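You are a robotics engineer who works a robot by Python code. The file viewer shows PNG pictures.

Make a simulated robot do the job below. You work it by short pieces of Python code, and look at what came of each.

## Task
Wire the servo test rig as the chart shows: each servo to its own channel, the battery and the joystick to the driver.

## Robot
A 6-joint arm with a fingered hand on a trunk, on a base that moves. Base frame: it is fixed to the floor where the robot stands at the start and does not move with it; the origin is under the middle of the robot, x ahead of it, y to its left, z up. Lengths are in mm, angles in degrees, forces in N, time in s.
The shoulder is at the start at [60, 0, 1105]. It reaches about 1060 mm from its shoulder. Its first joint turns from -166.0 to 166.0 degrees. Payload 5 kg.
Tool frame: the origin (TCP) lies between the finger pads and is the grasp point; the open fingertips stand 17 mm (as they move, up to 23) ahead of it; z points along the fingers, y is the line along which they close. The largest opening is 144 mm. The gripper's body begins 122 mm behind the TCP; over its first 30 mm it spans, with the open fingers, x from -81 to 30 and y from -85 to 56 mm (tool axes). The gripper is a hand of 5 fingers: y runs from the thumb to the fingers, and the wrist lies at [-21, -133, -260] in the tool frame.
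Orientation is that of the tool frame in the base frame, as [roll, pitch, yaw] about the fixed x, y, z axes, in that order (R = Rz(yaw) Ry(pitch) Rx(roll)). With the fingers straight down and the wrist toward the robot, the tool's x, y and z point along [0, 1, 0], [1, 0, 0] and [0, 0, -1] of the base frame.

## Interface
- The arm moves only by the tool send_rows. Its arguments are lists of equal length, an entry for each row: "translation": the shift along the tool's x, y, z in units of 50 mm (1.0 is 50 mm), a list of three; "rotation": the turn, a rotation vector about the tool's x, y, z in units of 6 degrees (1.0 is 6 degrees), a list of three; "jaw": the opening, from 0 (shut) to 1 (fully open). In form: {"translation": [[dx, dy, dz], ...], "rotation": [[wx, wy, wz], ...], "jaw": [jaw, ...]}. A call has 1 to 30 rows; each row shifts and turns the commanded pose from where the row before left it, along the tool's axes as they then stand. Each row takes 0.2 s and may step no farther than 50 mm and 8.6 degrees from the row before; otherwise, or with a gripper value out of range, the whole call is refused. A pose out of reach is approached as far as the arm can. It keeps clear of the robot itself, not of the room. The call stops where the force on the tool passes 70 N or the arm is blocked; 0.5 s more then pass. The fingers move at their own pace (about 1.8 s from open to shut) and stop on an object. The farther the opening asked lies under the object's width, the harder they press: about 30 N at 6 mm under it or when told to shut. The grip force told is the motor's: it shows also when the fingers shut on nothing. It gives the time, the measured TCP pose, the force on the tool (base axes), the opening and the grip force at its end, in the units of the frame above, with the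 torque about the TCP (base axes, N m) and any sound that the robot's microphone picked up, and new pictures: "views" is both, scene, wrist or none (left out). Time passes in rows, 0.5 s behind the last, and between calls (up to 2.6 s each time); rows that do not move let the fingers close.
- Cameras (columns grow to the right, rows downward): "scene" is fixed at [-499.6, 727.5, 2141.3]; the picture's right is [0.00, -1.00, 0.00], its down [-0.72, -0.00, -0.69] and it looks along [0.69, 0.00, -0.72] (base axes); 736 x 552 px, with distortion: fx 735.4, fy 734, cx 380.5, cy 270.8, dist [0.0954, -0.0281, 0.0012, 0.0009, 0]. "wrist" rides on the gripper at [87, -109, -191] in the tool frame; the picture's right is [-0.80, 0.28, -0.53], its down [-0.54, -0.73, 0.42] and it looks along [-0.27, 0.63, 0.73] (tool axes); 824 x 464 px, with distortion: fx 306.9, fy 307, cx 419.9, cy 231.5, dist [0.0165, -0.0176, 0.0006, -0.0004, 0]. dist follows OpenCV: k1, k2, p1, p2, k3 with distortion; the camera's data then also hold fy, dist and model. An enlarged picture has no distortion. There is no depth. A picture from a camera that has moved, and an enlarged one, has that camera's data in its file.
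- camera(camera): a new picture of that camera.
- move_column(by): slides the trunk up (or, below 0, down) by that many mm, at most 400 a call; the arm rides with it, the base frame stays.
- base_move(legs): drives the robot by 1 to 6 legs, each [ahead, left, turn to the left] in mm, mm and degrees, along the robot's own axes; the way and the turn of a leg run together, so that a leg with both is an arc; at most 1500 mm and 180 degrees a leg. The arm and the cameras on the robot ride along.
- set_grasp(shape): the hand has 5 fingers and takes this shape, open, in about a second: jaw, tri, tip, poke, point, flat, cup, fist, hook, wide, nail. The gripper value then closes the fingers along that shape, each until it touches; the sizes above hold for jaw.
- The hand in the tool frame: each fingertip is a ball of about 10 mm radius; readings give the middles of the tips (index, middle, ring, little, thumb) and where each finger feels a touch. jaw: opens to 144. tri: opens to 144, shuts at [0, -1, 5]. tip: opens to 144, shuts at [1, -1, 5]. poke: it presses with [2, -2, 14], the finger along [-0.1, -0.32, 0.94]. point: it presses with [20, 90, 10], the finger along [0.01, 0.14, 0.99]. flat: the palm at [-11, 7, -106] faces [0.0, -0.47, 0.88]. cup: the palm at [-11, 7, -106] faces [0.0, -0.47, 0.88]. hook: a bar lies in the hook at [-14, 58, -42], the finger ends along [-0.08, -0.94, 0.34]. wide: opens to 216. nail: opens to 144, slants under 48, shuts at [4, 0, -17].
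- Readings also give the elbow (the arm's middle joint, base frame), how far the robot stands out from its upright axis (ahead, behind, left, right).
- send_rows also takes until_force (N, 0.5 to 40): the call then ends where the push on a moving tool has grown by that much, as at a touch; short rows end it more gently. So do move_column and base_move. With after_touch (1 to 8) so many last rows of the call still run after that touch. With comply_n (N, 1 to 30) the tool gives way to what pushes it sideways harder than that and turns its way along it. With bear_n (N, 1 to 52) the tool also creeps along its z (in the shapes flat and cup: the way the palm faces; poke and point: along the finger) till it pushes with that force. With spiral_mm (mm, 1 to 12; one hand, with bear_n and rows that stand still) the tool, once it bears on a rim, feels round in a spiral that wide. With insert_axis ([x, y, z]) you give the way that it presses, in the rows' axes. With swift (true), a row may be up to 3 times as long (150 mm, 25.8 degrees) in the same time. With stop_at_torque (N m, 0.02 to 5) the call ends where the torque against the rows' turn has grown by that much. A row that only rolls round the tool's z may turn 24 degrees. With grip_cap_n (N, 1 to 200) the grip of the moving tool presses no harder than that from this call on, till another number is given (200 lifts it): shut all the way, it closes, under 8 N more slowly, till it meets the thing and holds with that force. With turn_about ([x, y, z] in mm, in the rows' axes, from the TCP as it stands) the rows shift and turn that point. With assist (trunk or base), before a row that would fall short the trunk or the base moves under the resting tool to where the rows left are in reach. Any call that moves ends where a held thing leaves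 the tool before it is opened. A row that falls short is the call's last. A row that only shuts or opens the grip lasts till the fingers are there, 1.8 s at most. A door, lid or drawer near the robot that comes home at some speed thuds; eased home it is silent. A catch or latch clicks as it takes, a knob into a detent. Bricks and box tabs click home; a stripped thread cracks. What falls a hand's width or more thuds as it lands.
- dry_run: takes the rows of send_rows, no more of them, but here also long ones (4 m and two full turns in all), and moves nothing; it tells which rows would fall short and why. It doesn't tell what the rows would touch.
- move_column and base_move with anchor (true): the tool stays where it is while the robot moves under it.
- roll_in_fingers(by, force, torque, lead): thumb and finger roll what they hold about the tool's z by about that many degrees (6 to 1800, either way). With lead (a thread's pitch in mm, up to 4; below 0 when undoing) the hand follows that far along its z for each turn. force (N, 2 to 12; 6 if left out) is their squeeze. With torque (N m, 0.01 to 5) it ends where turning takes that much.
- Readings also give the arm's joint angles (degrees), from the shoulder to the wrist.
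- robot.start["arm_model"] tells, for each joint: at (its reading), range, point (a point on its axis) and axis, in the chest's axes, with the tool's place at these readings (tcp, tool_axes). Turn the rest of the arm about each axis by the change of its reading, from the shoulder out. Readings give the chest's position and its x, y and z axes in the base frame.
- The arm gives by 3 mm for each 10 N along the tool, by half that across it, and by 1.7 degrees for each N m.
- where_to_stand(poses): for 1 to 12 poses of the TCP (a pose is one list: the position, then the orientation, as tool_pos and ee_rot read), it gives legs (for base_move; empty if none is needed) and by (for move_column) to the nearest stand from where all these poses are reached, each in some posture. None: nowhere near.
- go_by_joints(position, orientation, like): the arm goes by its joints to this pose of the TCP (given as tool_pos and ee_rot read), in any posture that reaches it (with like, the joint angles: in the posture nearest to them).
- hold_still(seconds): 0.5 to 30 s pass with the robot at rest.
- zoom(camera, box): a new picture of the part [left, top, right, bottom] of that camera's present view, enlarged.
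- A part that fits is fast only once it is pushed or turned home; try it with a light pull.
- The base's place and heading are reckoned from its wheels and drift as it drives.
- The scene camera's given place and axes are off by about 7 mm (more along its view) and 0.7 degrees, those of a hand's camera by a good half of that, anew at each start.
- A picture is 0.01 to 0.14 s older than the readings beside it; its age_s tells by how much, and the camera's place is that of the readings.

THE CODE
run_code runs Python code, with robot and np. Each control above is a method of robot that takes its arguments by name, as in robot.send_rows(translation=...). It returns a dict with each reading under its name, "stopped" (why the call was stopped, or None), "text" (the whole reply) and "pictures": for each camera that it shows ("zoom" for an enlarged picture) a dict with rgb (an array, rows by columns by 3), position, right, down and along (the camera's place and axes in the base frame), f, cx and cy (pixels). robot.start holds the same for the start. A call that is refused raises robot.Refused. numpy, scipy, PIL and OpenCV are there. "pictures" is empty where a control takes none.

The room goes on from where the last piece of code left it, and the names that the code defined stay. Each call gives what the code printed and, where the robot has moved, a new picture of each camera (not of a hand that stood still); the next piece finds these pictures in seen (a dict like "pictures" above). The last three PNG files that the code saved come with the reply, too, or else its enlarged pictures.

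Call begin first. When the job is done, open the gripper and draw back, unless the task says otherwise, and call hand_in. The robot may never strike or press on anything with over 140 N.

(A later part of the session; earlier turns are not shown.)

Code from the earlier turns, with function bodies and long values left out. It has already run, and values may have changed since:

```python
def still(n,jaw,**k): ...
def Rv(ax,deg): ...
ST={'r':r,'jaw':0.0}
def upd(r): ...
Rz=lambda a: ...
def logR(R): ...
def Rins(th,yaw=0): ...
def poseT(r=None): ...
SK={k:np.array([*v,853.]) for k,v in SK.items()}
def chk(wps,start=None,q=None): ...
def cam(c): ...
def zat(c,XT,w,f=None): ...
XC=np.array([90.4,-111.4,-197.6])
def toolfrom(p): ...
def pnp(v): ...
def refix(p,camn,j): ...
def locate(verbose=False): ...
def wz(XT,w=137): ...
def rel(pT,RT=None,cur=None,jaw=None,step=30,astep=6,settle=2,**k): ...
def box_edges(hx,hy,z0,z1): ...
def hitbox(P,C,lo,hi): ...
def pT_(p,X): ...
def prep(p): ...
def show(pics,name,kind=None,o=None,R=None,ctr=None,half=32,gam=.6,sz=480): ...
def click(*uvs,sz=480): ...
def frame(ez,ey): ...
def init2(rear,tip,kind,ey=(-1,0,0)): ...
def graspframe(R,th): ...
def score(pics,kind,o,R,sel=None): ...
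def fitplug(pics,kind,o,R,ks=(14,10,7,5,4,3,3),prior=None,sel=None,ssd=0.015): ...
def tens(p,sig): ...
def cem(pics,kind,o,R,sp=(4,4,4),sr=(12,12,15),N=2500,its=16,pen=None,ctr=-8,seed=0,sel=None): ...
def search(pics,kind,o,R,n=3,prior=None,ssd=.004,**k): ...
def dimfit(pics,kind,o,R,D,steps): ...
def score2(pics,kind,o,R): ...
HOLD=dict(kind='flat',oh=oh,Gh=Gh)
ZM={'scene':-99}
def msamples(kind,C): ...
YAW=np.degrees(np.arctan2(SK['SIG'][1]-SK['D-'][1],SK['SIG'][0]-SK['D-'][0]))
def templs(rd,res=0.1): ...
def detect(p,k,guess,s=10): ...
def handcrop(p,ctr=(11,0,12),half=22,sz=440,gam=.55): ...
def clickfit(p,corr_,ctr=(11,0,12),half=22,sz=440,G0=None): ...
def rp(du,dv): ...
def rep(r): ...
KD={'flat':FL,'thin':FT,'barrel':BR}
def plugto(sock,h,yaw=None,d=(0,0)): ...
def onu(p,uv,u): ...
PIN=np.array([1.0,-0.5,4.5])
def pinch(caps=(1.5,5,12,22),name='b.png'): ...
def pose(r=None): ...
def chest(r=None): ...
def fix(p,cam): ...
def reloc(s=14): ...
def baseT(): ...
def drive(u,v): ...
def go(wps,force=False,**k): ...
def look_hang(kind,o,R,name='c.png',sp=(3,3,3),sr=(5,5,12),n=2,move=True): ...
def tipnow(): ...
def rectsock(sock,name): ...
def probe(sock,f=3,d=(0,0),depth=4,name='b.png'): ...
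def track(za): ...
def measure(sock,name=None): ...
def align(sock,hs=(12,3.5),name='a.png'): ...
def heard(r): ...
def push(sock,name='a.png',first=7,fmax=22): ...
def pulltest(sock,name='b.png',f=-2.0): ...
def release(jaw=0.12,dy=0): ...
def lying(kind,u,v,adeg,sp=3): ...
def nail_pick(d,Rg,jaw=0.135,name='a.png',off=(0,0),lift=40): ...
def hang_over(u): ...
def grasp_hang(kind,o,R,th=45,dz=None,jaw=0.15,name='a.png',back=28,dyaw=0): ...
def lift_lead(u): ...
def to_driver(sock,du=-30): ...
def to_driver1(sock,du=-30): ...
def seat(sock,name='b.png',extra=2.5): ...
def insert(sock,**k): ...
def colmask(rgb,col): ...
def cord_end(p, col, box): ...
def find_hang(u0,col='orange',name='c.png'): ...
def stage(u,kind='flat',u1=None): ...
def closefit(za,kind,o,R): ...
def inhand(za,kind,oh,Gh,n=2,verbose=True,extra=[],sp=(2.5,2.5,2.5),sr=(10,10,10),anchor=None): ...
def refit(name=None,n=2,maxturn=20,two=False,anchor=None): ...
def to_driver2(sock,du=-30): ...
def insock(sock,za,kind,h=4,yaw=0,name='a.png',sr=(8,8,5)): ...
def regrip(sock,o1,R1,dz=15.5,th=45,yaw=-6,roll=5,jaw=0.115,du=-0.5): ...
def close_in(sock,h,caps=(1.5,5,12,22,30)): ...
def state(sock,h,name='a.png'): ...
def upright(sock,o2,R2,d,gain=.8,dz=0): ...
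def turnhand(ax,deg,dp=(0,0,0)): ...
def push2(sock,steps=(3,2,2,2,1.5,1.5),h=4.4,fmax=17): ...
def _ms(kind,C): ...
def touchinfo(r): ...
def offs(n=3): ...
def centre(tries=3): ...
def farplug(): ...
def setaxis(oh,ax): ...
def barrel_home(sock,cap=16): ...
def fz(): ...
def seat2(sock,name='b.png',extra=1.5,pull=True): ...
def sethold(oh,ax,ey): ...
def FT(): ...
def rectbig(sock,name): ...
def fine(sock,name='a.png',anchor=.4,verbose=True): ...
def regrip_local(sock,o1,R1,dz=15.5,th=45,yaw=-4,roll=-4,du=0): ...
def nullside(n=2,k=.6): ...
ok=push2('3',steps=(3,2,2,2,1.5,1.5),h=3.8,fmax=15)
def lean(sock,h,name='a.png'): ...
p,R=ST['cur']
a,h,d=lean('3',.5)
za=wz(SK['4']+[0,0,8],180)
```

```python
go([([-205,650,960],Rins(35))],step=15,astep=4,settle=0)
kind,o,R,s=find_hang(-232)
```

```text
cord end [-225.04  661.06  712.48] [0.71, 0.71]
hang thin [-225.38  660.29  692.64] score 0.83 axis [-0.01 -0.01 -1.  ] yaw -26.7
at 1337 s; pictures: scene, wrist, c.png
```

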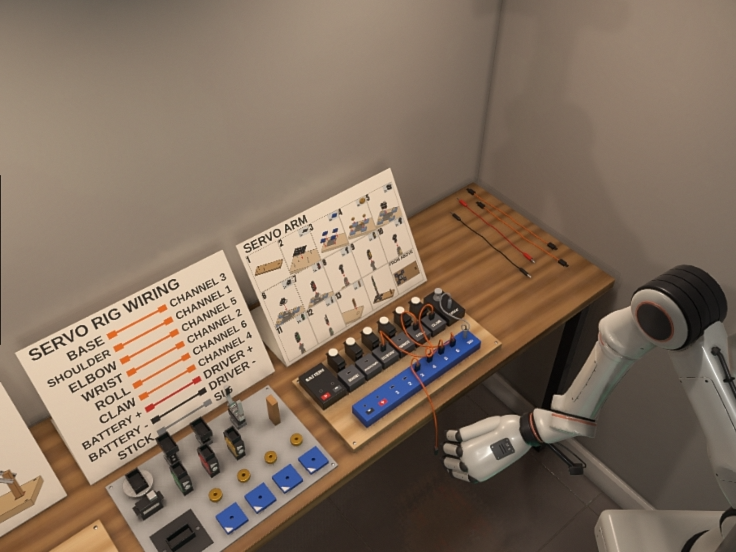

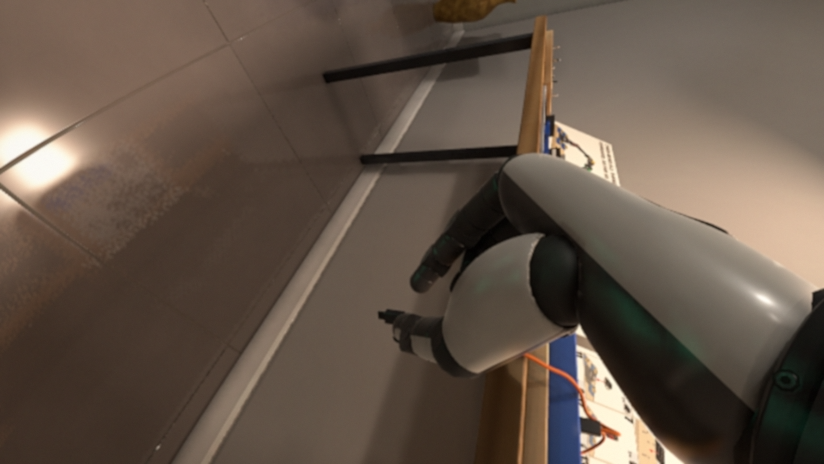

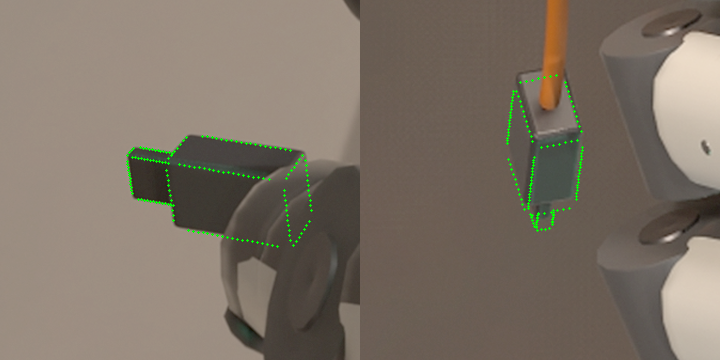

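```python
grasp_hang('thin',o,R,th=45,dz=13)
ST['jaw']=0
for cap in (1.5,5,8): r=upd(still(2,0,grip_cap_n=cap));touchinfo(r)
p,Rt=poseT();print(p)
wps=[(p+[0,-45,20],Rz(0)@Rt),(p+[0,-50,22],Rz(-55)@Rt)]
print(chk(wps,start=(p,Rt)))
```

```text
pinch point in plug frame [ -1.68  -0.24 -13.15] score 0.99 scale 1.000
w 1.6 F 1.4 idx [ 1.2 11.3  6.6] th [  0.6 -14.5   4. ] contact-tip (plug axes) [ 0.64 -6.9  -0.07] [-1.06 11.    0.07]
w 0.8 F 4.8 idx [ 1.5 11.4  6.2] th [  0.4 -14.1   3.7] contact-tip (plug axes) [-0.42 -8.8  -0.71] [-1.2  8.7  1.2]
w 3.1 F 7.9 idx [ 1.5 11.4  6.2] th [  0.3 -12.3   3.9] contact-tip (plug axes) [ 1.2  -8.9  -0.64] [-1.06  7.5   1.77]
[-228.18  658.06  709.9 ]
{'ok': True, 'margin': 11, 'jump': 7, 'err': np.float64(0.0), 'umax': -170, 'q6min': 59, 'q': array([-75.,  48.,   0., 116.,  98., -61., -61.])}
at 1345 s; pictures: scene, wrist, a.png
```

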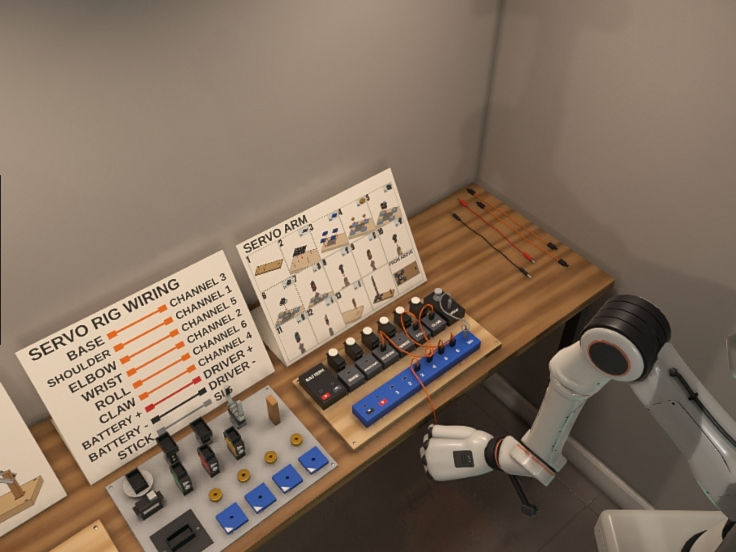

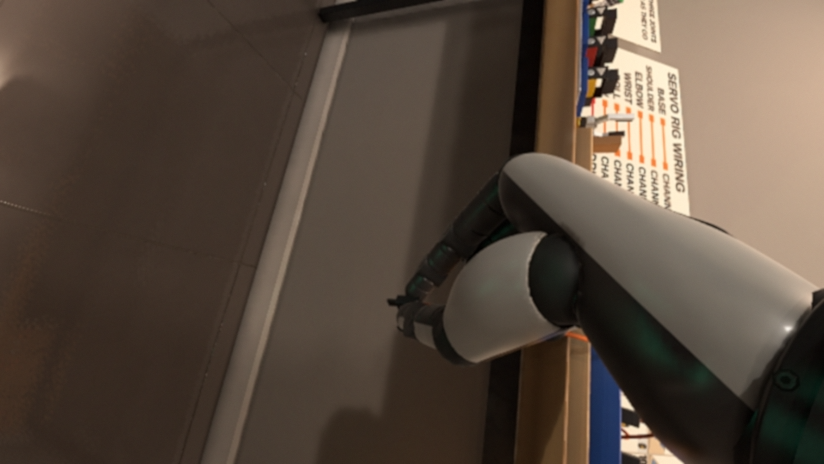

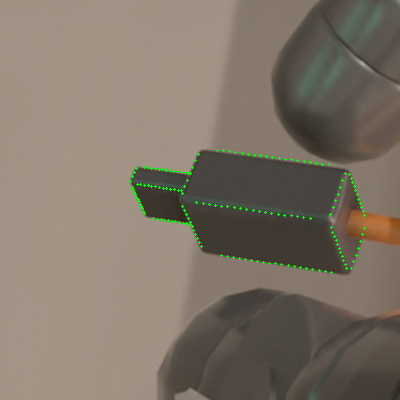

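```python
go(wps,step=10,astep=4,settle=0,until_force=4);upd(robot.hold_still(seconds=2));touchinfo(ST['r'])
p2,R2_=ST['cur'];r=rel(p2+[0,22,-14],R2_,step=6,until_force=3);rep(r)
p2,R2_=poseT();ST['cur']=(p2,R2_);r=rel(p2,R2_,jaw=0.2,settle=4);rep(r)
b=-R2_[:,2].copy();b[2]=0;b/=np.linalg.norm(b)
go([(p2+35*b+[0,-8,0],R2_)],step=8,settle=0,until_force=4)
go([([-245,590,745],Rins(42,-35))],step=15,astep=5,settle=0)
kind,o,R,s=find_hang(-228)
```

```text
w 2.1 F 8.0 idx [ 1.5 11.4  6.2] th [  1.2 -12.8   4.4] contact-tip (plug axes) [ 1.34 -6.8  -0.49] [-0.49  8.8   0.78]
{'contact_force': [0.1, -0.7, 0.1], 'touch': [[2.4, 3.9, 5.7], None, None, None, [2.0, -5.3, 4.7]], 'width': 2.1, 'gripper_force': 8.5} [] None
{'contact_force': [0.6, -0.9, 0.4], 'touch': None, 'width': 26.7, 'gripper_force': 0.0} [] None
cord end [-221.01  658.82  708.79] [0.17, 0.17]
hang flat [-220.1   656.82  687.33] score 0.91 axis [ 0.03 -0.11 -0.99] yaw 49.9
at 1368 s; pictures: scene, wrist, c.png
```

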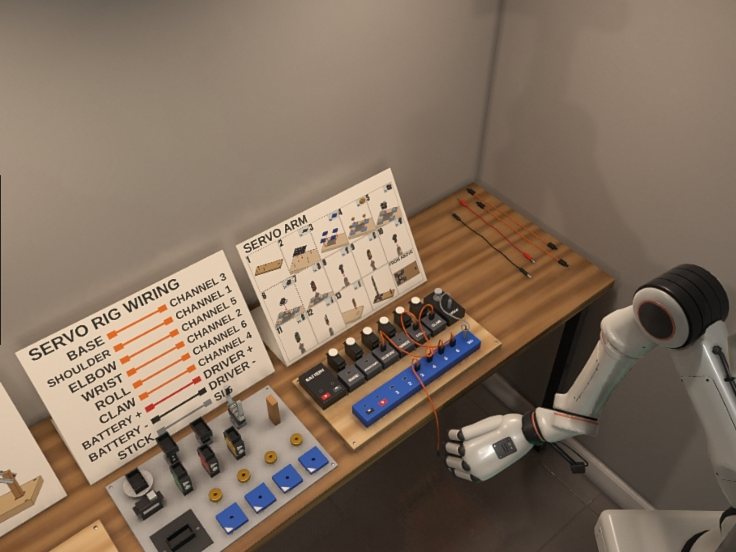

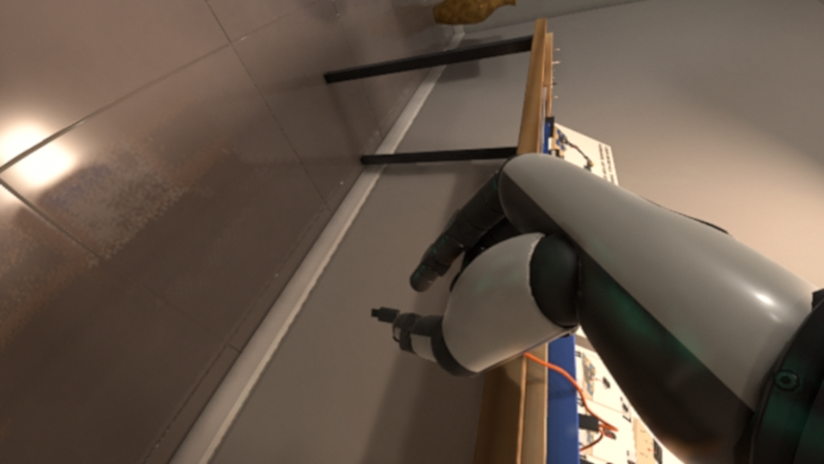

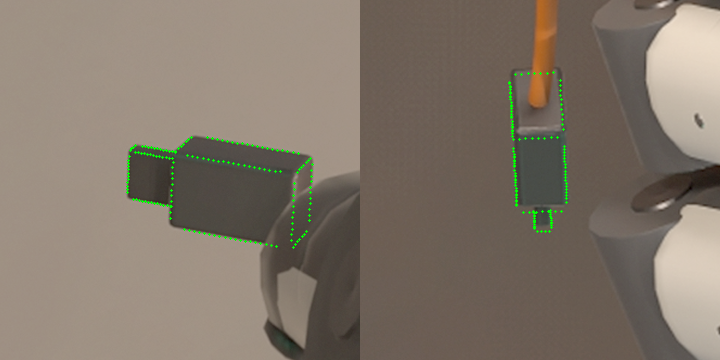

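```python
grasp_hang('flat',o,R,th=45,dz=14.8,dyaw=-4);rep(ST['r'])
pinch(caps=(1.5,5,12));touchinfo(ST['r']);HOLD['yaw']=0
```

```text
pinch point in plug frame [  0.64  -0.82 -14.14] score 0.99 scale 1.003
{'contact_force': [0.0, 0.9, 0.5], 'touch': None, 'width': 19.2, 'gripper_force': 0.0} [] None
1.5 8.7 1.3 [[0.4, 4.9, 6.3], None, None, None, [1.2, -7.8, 3.7]]
5 7.9 5.2 [[1.6, 4.5, 6.6], None, None, None, [1.0, -6.5, 4.0]]
12 5.9 12.1 [[1.2, 5.5, 6.1], None, None, None, [0.3, -7.2, 4.3]]
score 0.98 scale 1.000 shoulder [ 9.78 -1.58 16.65] axis [ 0.69 -0.08  0.72] theta 44.1 ey [ 0.14  0.99 -0.03] pinch in plug [  1.8    0.25 -14.72]
w 5.9 F 12.1 idx [ 1.3 12.8  6.1] th [  0.1 -15.    3.5] contact-tip (plug axes) [ 0.79 -7.24  0.48] [-1.34  7.73  0.12]
at 1377 s; pictures: scene, wrist, a.png, b.png
```

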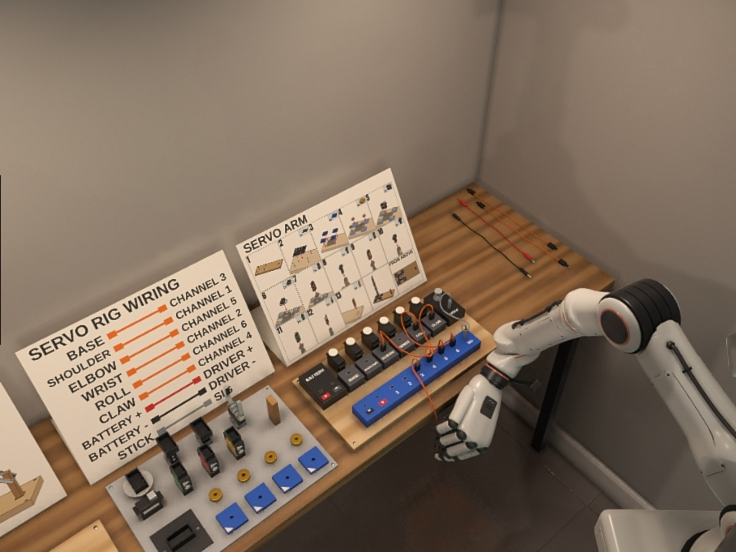

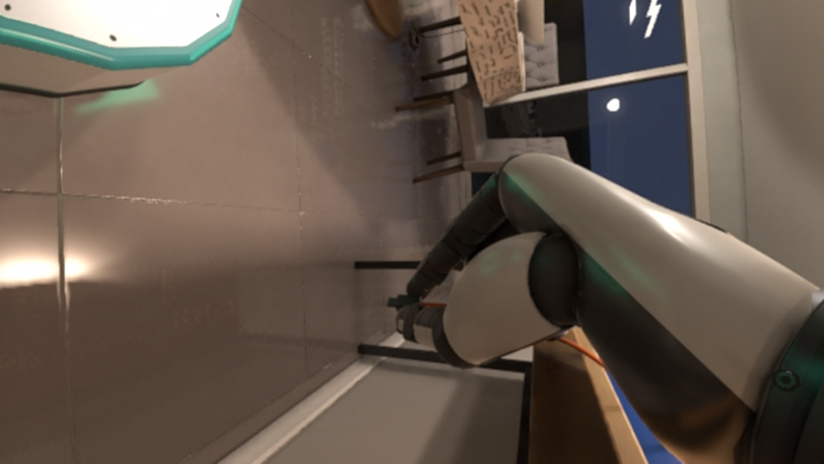

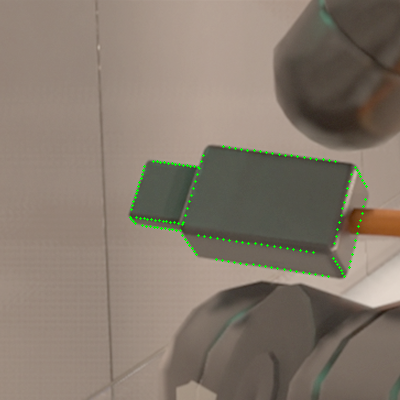

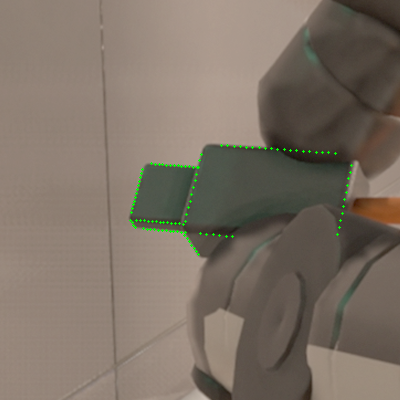

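```python
p,Rt=ST['cur']
go([(p+[0,-30,8],Rt),([-222,622,745],Rins(42,15)),([-222,622,850],Rins(32)),([-222,635,945],Rins(15))],step=14,astep=3,settle=0);upd(still(2,0));touchinfo(ST['r'])
refit('b.png',two=True)
pt,Rt=plugto('BASE',28);print(pt,pt+Rt@XC)
go([([-215,690,1020],Rins(28)),([-215,765,1065],Rins(36)),([-280,800,1035],Rins(42)),([-322,805,975],Rins(45)),(pt+[-3,-15,16],Rt),(pt,Rt)],step=10,astep=3,settle=0,until_force=4);upd(still(2,0));touchinfo(ST['r'])
fine('BASE','c.png')
c=SK['BASE']+[40,-30,15];show([zat('scene',c,130),wz(c,330)],'a.png',ctr=c,half=90,sz=550)
```

```text
w 6.2 F 12.0 idx [ 1.8 12.3  6. ] th [  0.1 -15.    3.5] contact-tip (plug axes) [-0.28 -7.16  0.56] [-0.59  8.01  0.02]
score 0.98 scale 1.001 shoulder [10.5  -1.79 15.72] axis [ 0.72 -0.06  0.69] theta 46.1 ey [0.03 1.   0.06] pinch in plug [  1.2    0.49 -14.45]
  turned 8.3 since last sockets 2
[-316.84  846.55  920.14] [-196.18  644.55  985.45]
w 5.1 F 12.1 idx [ 2.1 11.5  6.1] th [ -0.4 -15.    5.1] contact-tip (plug axes) [-0.02 -6.26  0.93] [ 1.24  7.98 -0.08]
fine 0.94 tip [ 2.33 -0.23 29.56] axis [ 0.01  0.03 -1.  ] twist [np.float64(8.8), np.float64(8.9), np.float64(9.0)] n 7
at 1405 s; pictures: scene, wrist, b.png, c.png, a.png
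```

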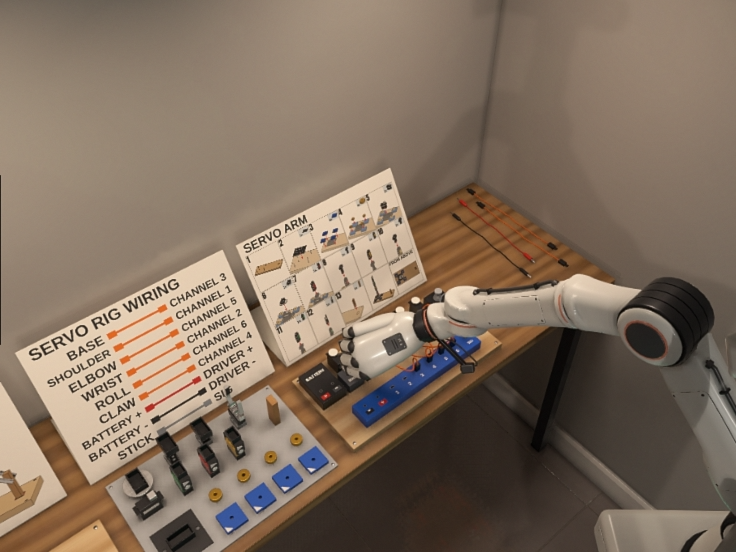

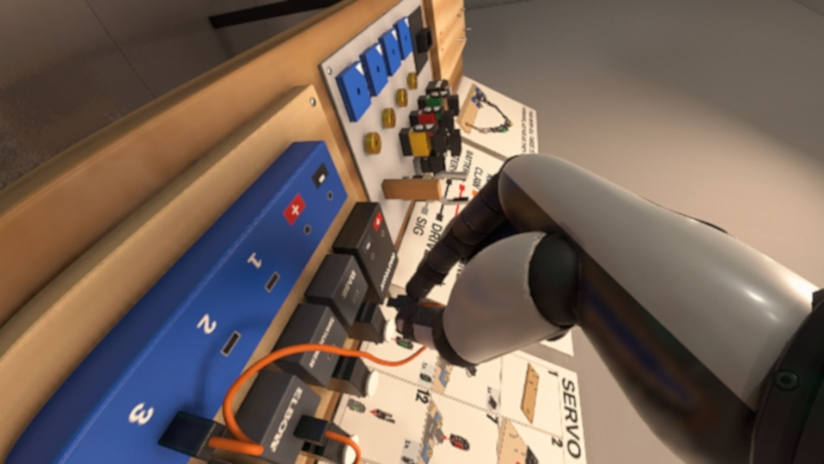

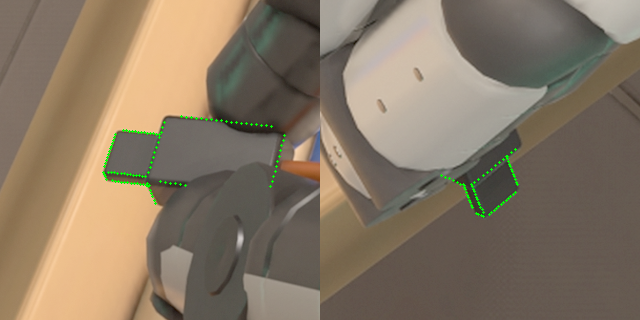

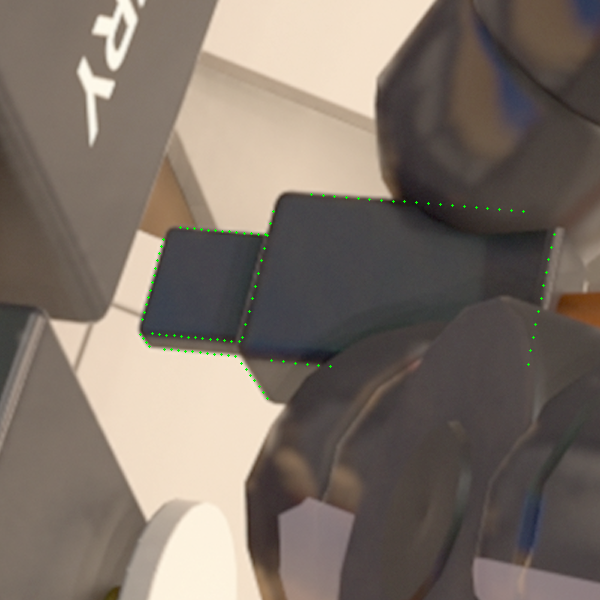

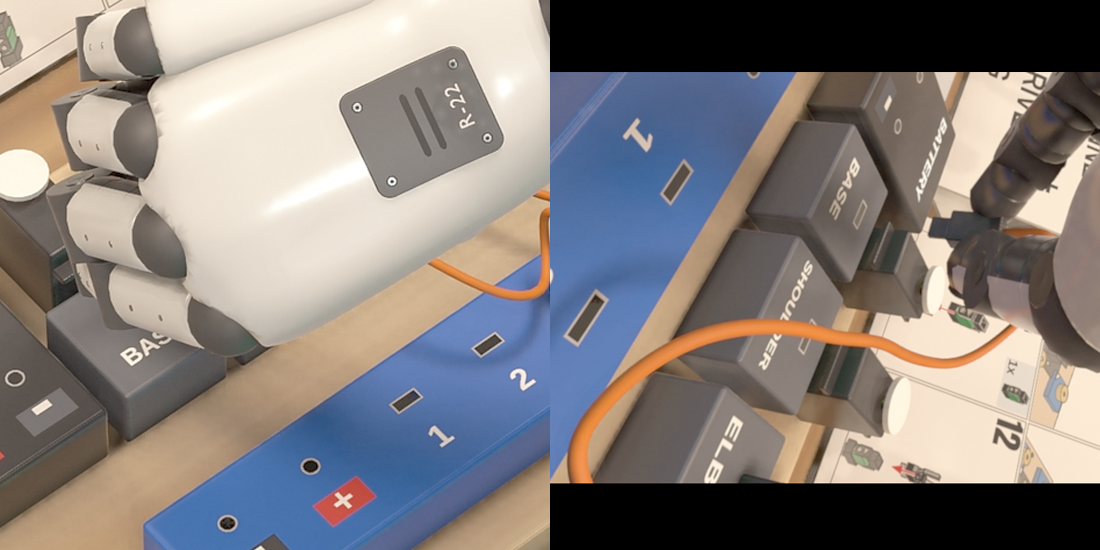

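```python
def align2(sock,hs=(11,3.3),name='a.png'):
    for h in hs:
        pt,Rt=plugto(sock,-KD[HOLD['kind']]['l']);c=pt+Rt@XC
        if c[1]>640 and c[2]<915: raise RuntimeError('camera low %s'%c)
        go([plugto(sock,h)],step=4,astep=2,settle=2,until_force=3);fine(sock,name if h==hs[-1] else None,anchor=.25)
align2('BASE');probe('BASE',depth=4.5,name='b.png');rectbig('BASE','c.png');touchinfo(ST['r'])
```

```text
fine 0.95 tip [-0.11 -1.17 10.8 ] axis [-0.04  0.05 -1.  ] twist [np.float64(-4.1), np.float64(-4.3), np.float64(10.9)] n 7
fine 0.93 tip [ 0.37 -0.69  2.18] axis [ 0.07 -0.16 -0.98] twist [np.float64(-0.4), np.float64(-4.2), np.float64(-0.5)] n 7
STOP stopped in row 10: the force on the tool changed by as much as was asked; the commanded pose now lies on the row's line, as far along as the tool got
{'contact_force': [0.2, 0.1, 2.0], 'touch': [[1.3, 5.2, 6.7], None, None, None, [0.2, -6.7, 4.2]], 'width': 6.3, 'gripper_force': 11.8} [] stopped in row 10: the force on the tool changed by as much as was asked; the commanded pose now lies on the row's line, as far along as the tool got
tip by hand pose [-0.43 -0.01 -0.79] 6
w 6.3 F 11.8 idx [ 1.7 11.8  6.2] th [  0.1 -14.9   4.2] contact-tip (plug axes) [-0.47 -6.58  0.7 ] [-0.15  8.16 -0.79]
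at 1410 s; pictures: scene, wrist, a.png, b.png, c.png
```

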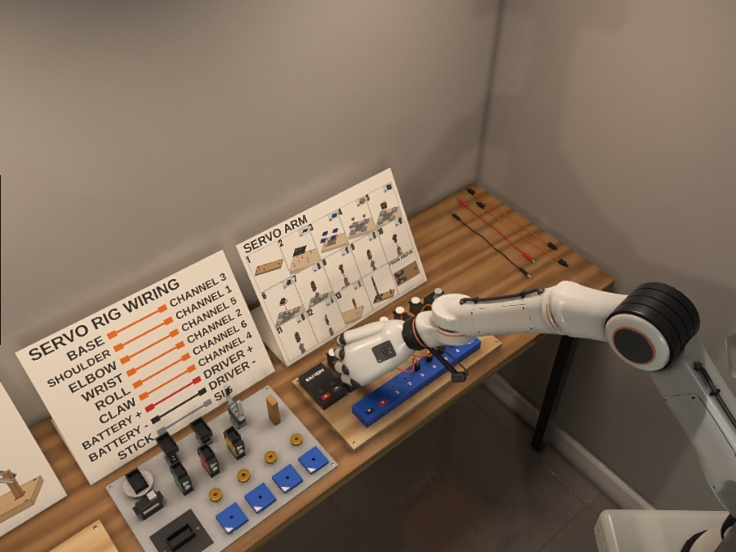

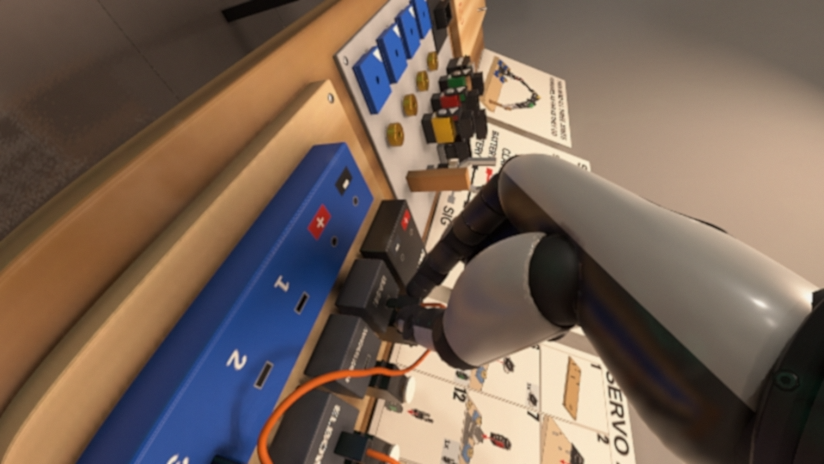

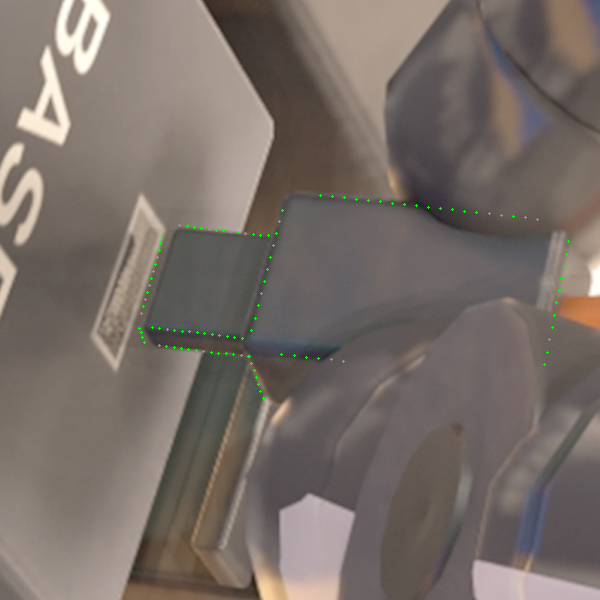

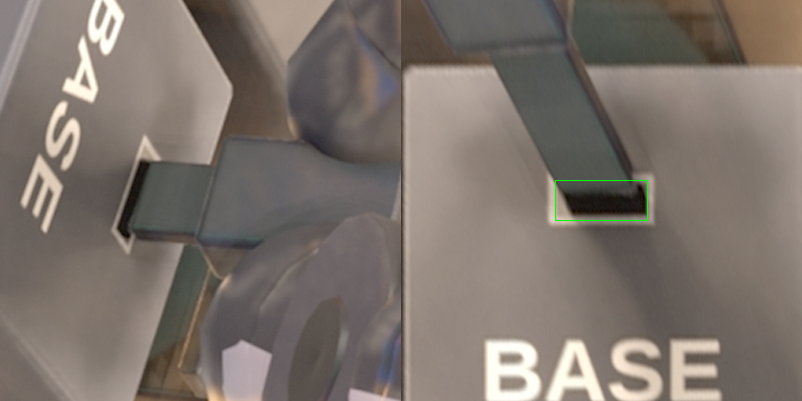

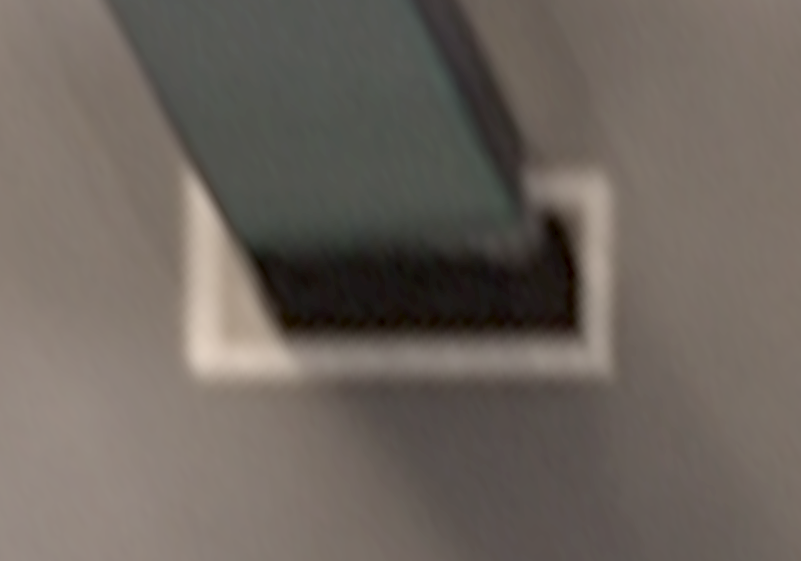

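```python
def hop(sock,du,dv,up=2.8,down=5.5,f=3,dyaw=0):
    p,R=ST['cur'];rel(p+[0,0,up],R,step=1.4,settle=1);Q=Rz(dyaw);tp=np.r_[SK[sock][:2],p[2]]
    p=tp+Q@(p-tp);R=Q@R
    rel(p+[du,dv,up],R,step=1,astep=2,settle=2);r=rel(p+[du,dv,up-down-1],R,step=.7,settle=0,until_force=f);rep(r)
    rectbig(sock,'c.png');rectsock(sock,'b.png');print('tip by hand pose',tipnow()-SK[sock])
hop('BASE',.35,-1.9)
```

```text
STOP stopped in row 10: the force on the tool changed by as much as was asked; the commanded pose now lies on the row's line, as far along as the tool got
{'contact_force': [-0.3, -0.5, 2.0], 'touch': [[0.5, 4.5, 4.8], None, None, None, [0.7, -6.6, 4.7]], 'width': 5.7, 'gripper_force': 12.2} [] stopped in row 10: the force on the tool changed by as much as was asked; the commanded pose now lies on the row's line, as far along as the tool got
tip by hand pose [-0.45 -1.92 -2.41]
at 1415 s; pictures: scene, wrist, c.png, b.png
```

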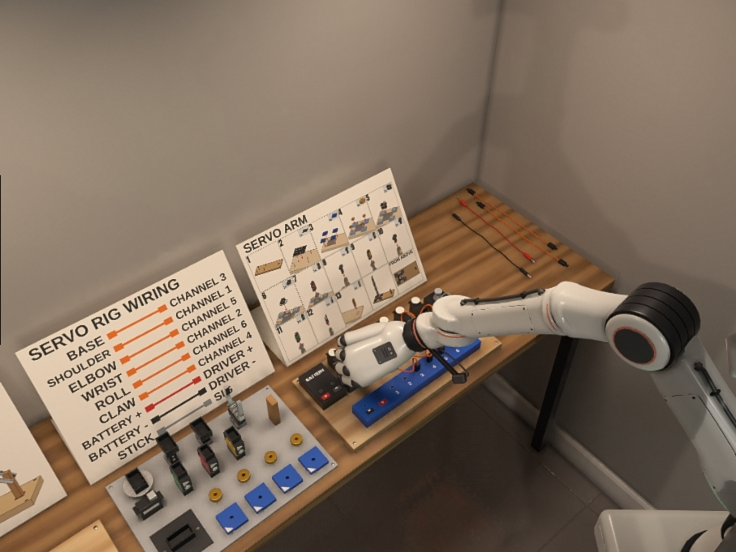

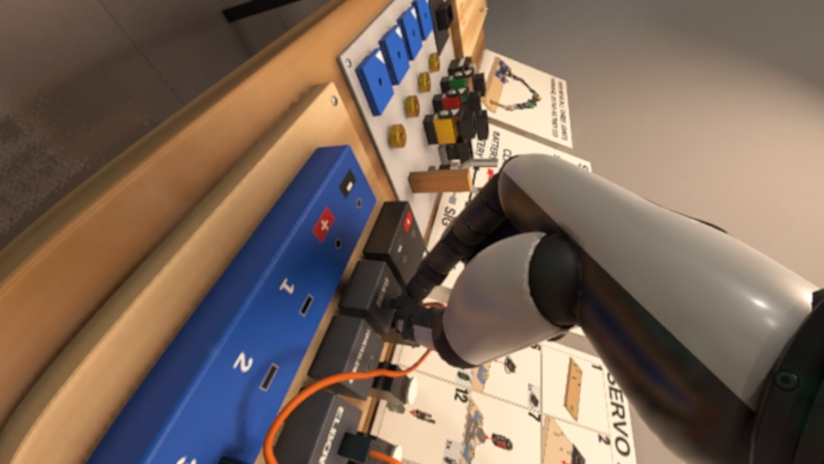

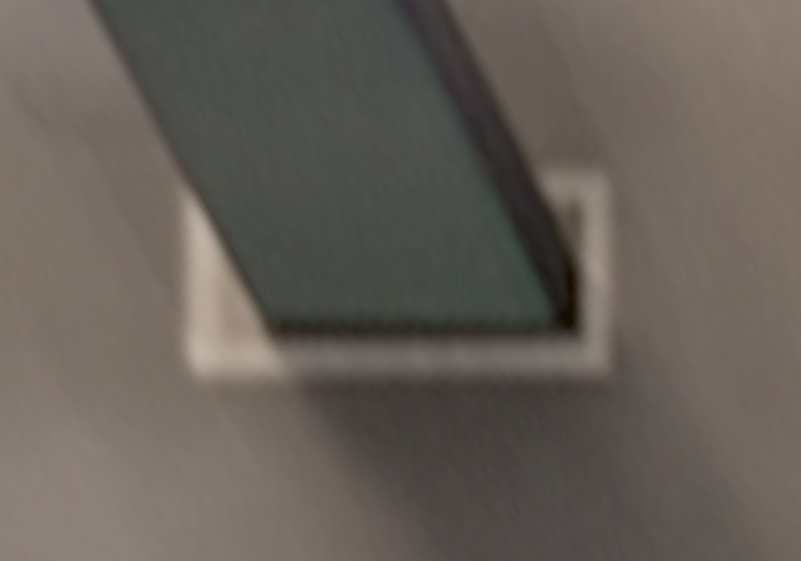

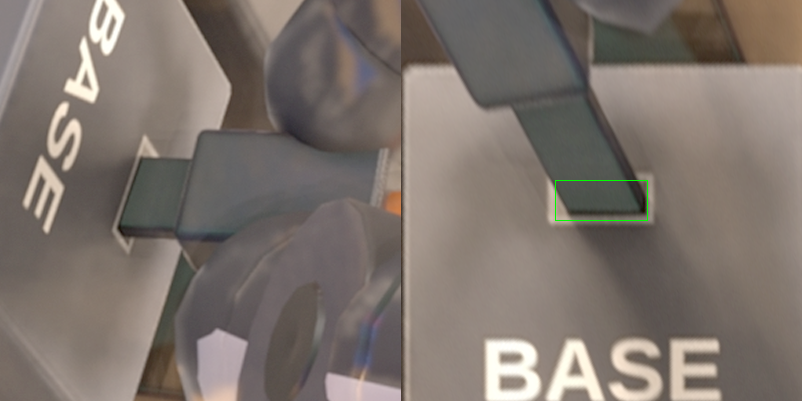

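```python
def home(sock,h=5.5,bias=.8):
    p,R=ST['cur'];r=rel(p+[.3,0,-2.5],R,step=.7,settle=0,until_force=5)
    if not ST.get('cur'): ST['cur']=poseT()
    a,h,d=lean(sock,h)
    if h>5.6: raise RuntimeError('not advancing')
    r=upd(still(2,0,grip_cap_n=30));a,h,d=lean(sock,h)
    p,R=ST['cur'];rel(p+[bias+float(np.clip(.3*a,-1,1.5)),0,-.3],R,step=.7,settle=1)
    for dd in (2.5,2,2,1.5,1.5,1.5):
        p,R=ST['cur'];F=FT();du=float(np.clip(.2*dd+.15*a,-.5,1.2))*(F[0]>-4)
        r=rel(p+[du,float(np.clip(F[1]*.2,-.4,.4)),-dd],R,step=.7,settle=0,until_force=10);hd=heard(r)
        if not ST.get('cur'): ST['cur']=poseT()
        a,h,d=lean(sock,h)
        if hd or r['contact_force'][2]>15 or r['fingertips'][4][0]<-4.5: break
    if hd:
        p,R=ST['cur'];r=rel(p+[0,0,-2.0],R,step=.7,settle=3);lean(sock,.6)
    c=ST['cur'];locate();rectsock(sock,'b.png');ST['cur']=c
    return bool(hd)
ok=home('BASE');print(ok)
```

```text
lean -1.0 (tip to the right +) h 6.7 s 0.92 pinch [  0.43   2.09 -13.84] F [ 0.75 -0.35  4.6 ] idx [1.7, 11.8, 6.2] th [0.0, -15.3, 3.7] []
Traceback (most recent call last):
  File "code194", line 18, in <module>
    ok=home('BASE');print(ok)
  File "code194", line 5, in home
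    if h>5.6: raise RuntimeError('not advancing')
              ^^^^^^^^^^^^^^^^^^^^^^^^^^^^^^^^^^^
RuntimeError: not advancing
at 1416 s; pictures: scene, wrist, a.png
```

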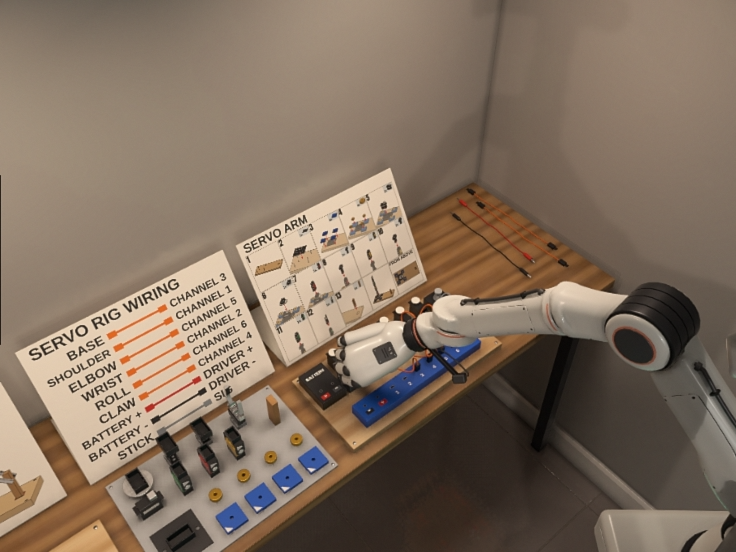

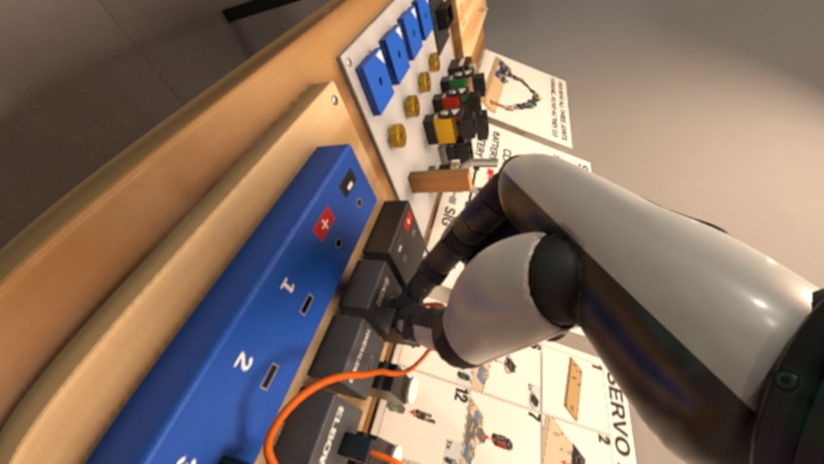

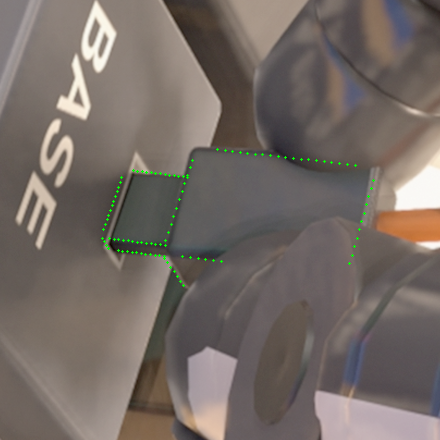

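```python
hop('BASE',-.9,0.1,up=3.6,down=5,f=4);lean('BASE',5)
```

```text
STOP stopped in row 4: the force on the tool changed by as much as was asked; the commanded pose now lies on the row's line, as far along as the tool got
{'contact_force': [0.6, -0.8, 2.4], 'touch': [[0.2, 5.7, 5.0], None, None, None, [1.0, -6.4, 4.2]], 'width': 5.6, 'gripper_force': 12.2} [] stopped in row 4: the force on the tool changed by as much as was asked; the commanded pose now lies on the row's line, as far along as the tool got
tip by hand pose [-0.92 -1.55 -1.69]
lean -1.4 (tip to the right +) h 7.2 s 0.91 pinch [  0.17   2.41 -14.23] F [ 1.   -0.04  2.4 ] idx [1.7, 11.8, 6.2] th [-0.4, -15.7, 4.2] []
at 1419 s; pictures: scene, wrist, c.png, b.png, a.png
```

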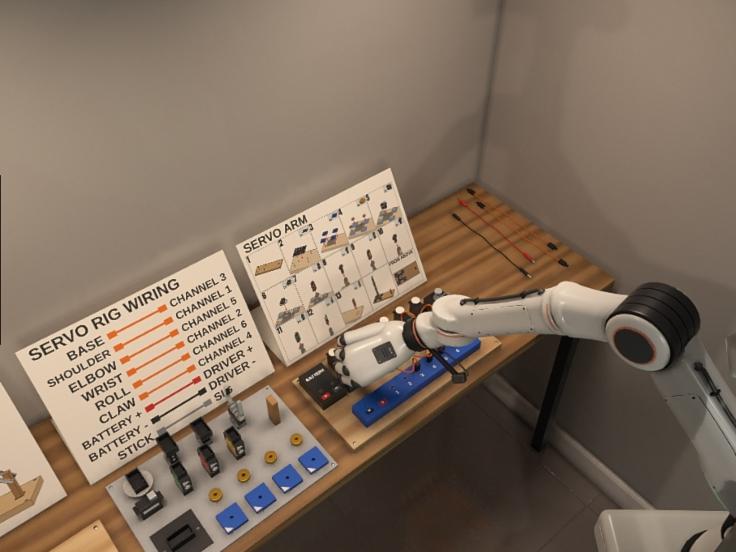

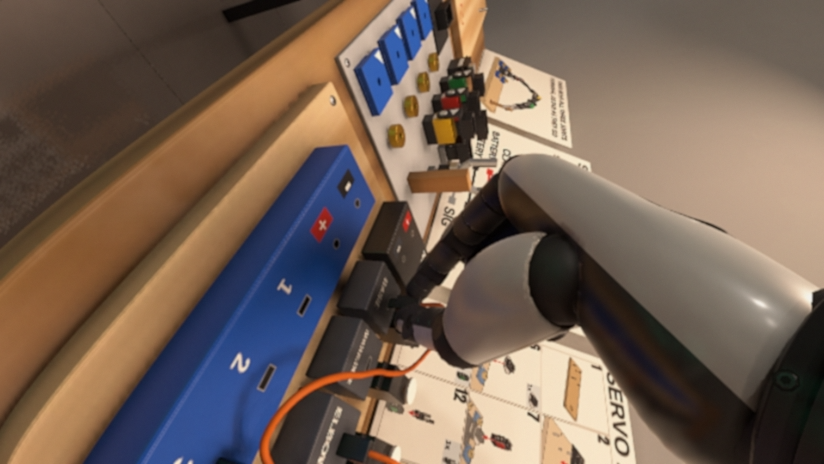

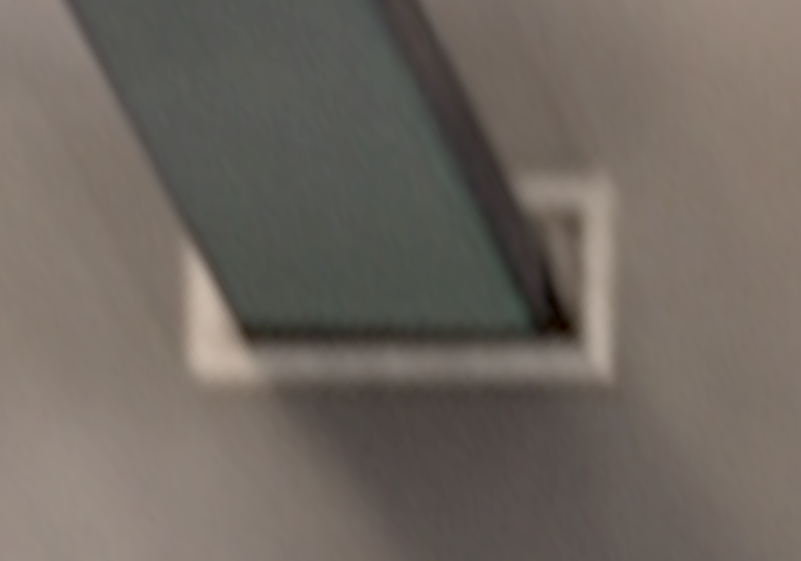

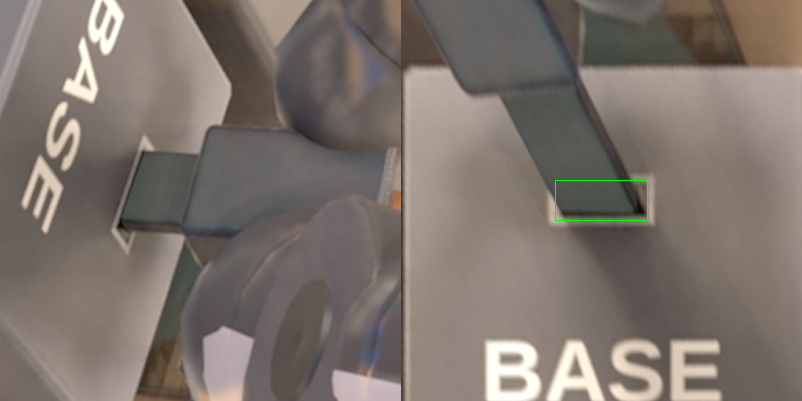

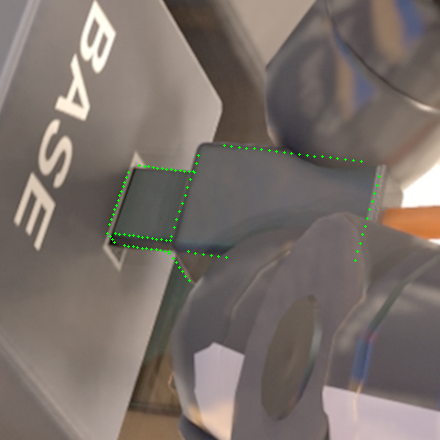

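```python
r=upd(still(2,0,grip_cap_n=30));touchinfo(r);print(FT())
p,R=ST['cur'];r=rel(p+[1.0,0,-4.5],R,step=.7,settle=2,until_force=7);print(FT(),heard(r))
if not ST.get('cur'): ST['cur']=poseT()
a,h,d=lean('BASE',5);c=ST['cur'];rectsock('BASE','b.png');ST['cur']=c
```

```text
w 5.6 F 30.5 idx [ 1.7 11.4  6. ] th [ -0.6 -15.4   3.8] contact-tip (plug axes) [ 0.14 -6.77 -0.28] [ 0.13  9.24 -1.16]
[ 0.81 -0.3   1.17]
[-0.09 -1.    5.18] []
lean -1.9 (tip to the right +) h 6.5 s 0.88 pinch [ -0.21   2.57 -12.97] F [-0.09 -1.    5.18] idx [1.7, 11.4, 6.0] th [-1.5, -14.3, 4.3] []
at 1422 s; pictures: scene, wrist, a.png, b.png
```

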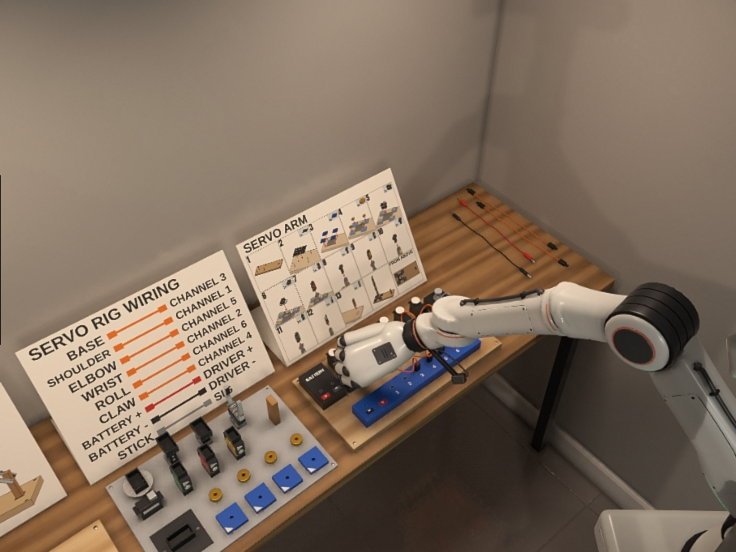

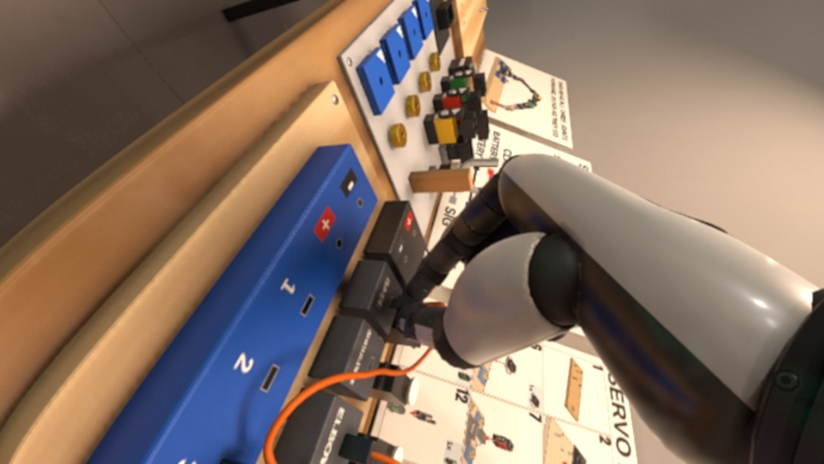

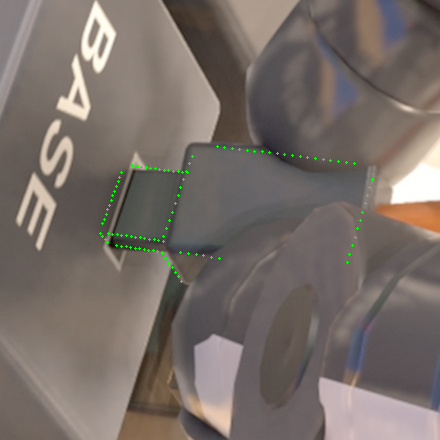

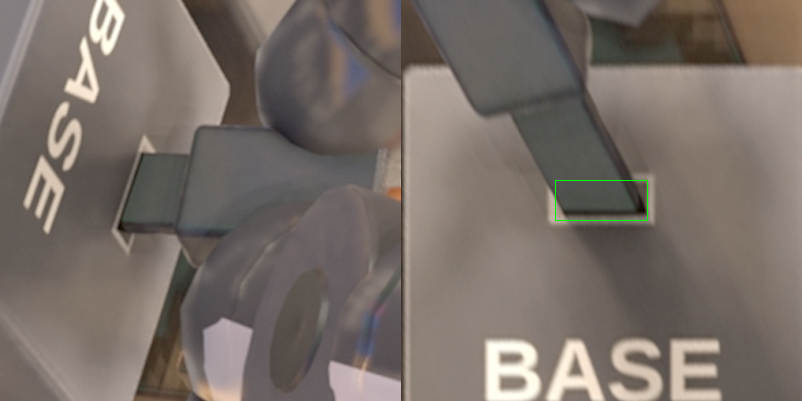

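```python
p,R=ST['cur'];print('theta world',np.degrees(np.arccos(-R[2,2])),p+R@XC)
tp=SK['BASE']+[0,0,-1.5];Q=Rv([0,1,0],2)@Rv([1,0,0],7)
r=rel(tp+Q@(p-tp)+[.6,0,1],Q@R,step=.7,astep=1.2,settle=3);print(FT(),heard(r))
o2,R2,d=state('BASE',5);rectsock('BASE','b.png')
```

```text
theta world 41.9154123702017 [-214.61  643.24  970.18]
[-0.9  -1.27  3.36] []
in socket: shoulder [-0.5   0.61  3.43] axis [ 0.07 -0.24 -0.97] score 0.89
   pinch in plug [  6.04  -0.8  -14.85] F(u,v,w) [-0.9  -1.27  3.36] idx [2.5, 11.7, 6.6] th [-0.3, -13.7, 4.8] w 5.6 []
at 1424 s; pictures: scene, wrist, a.png, b.png
```

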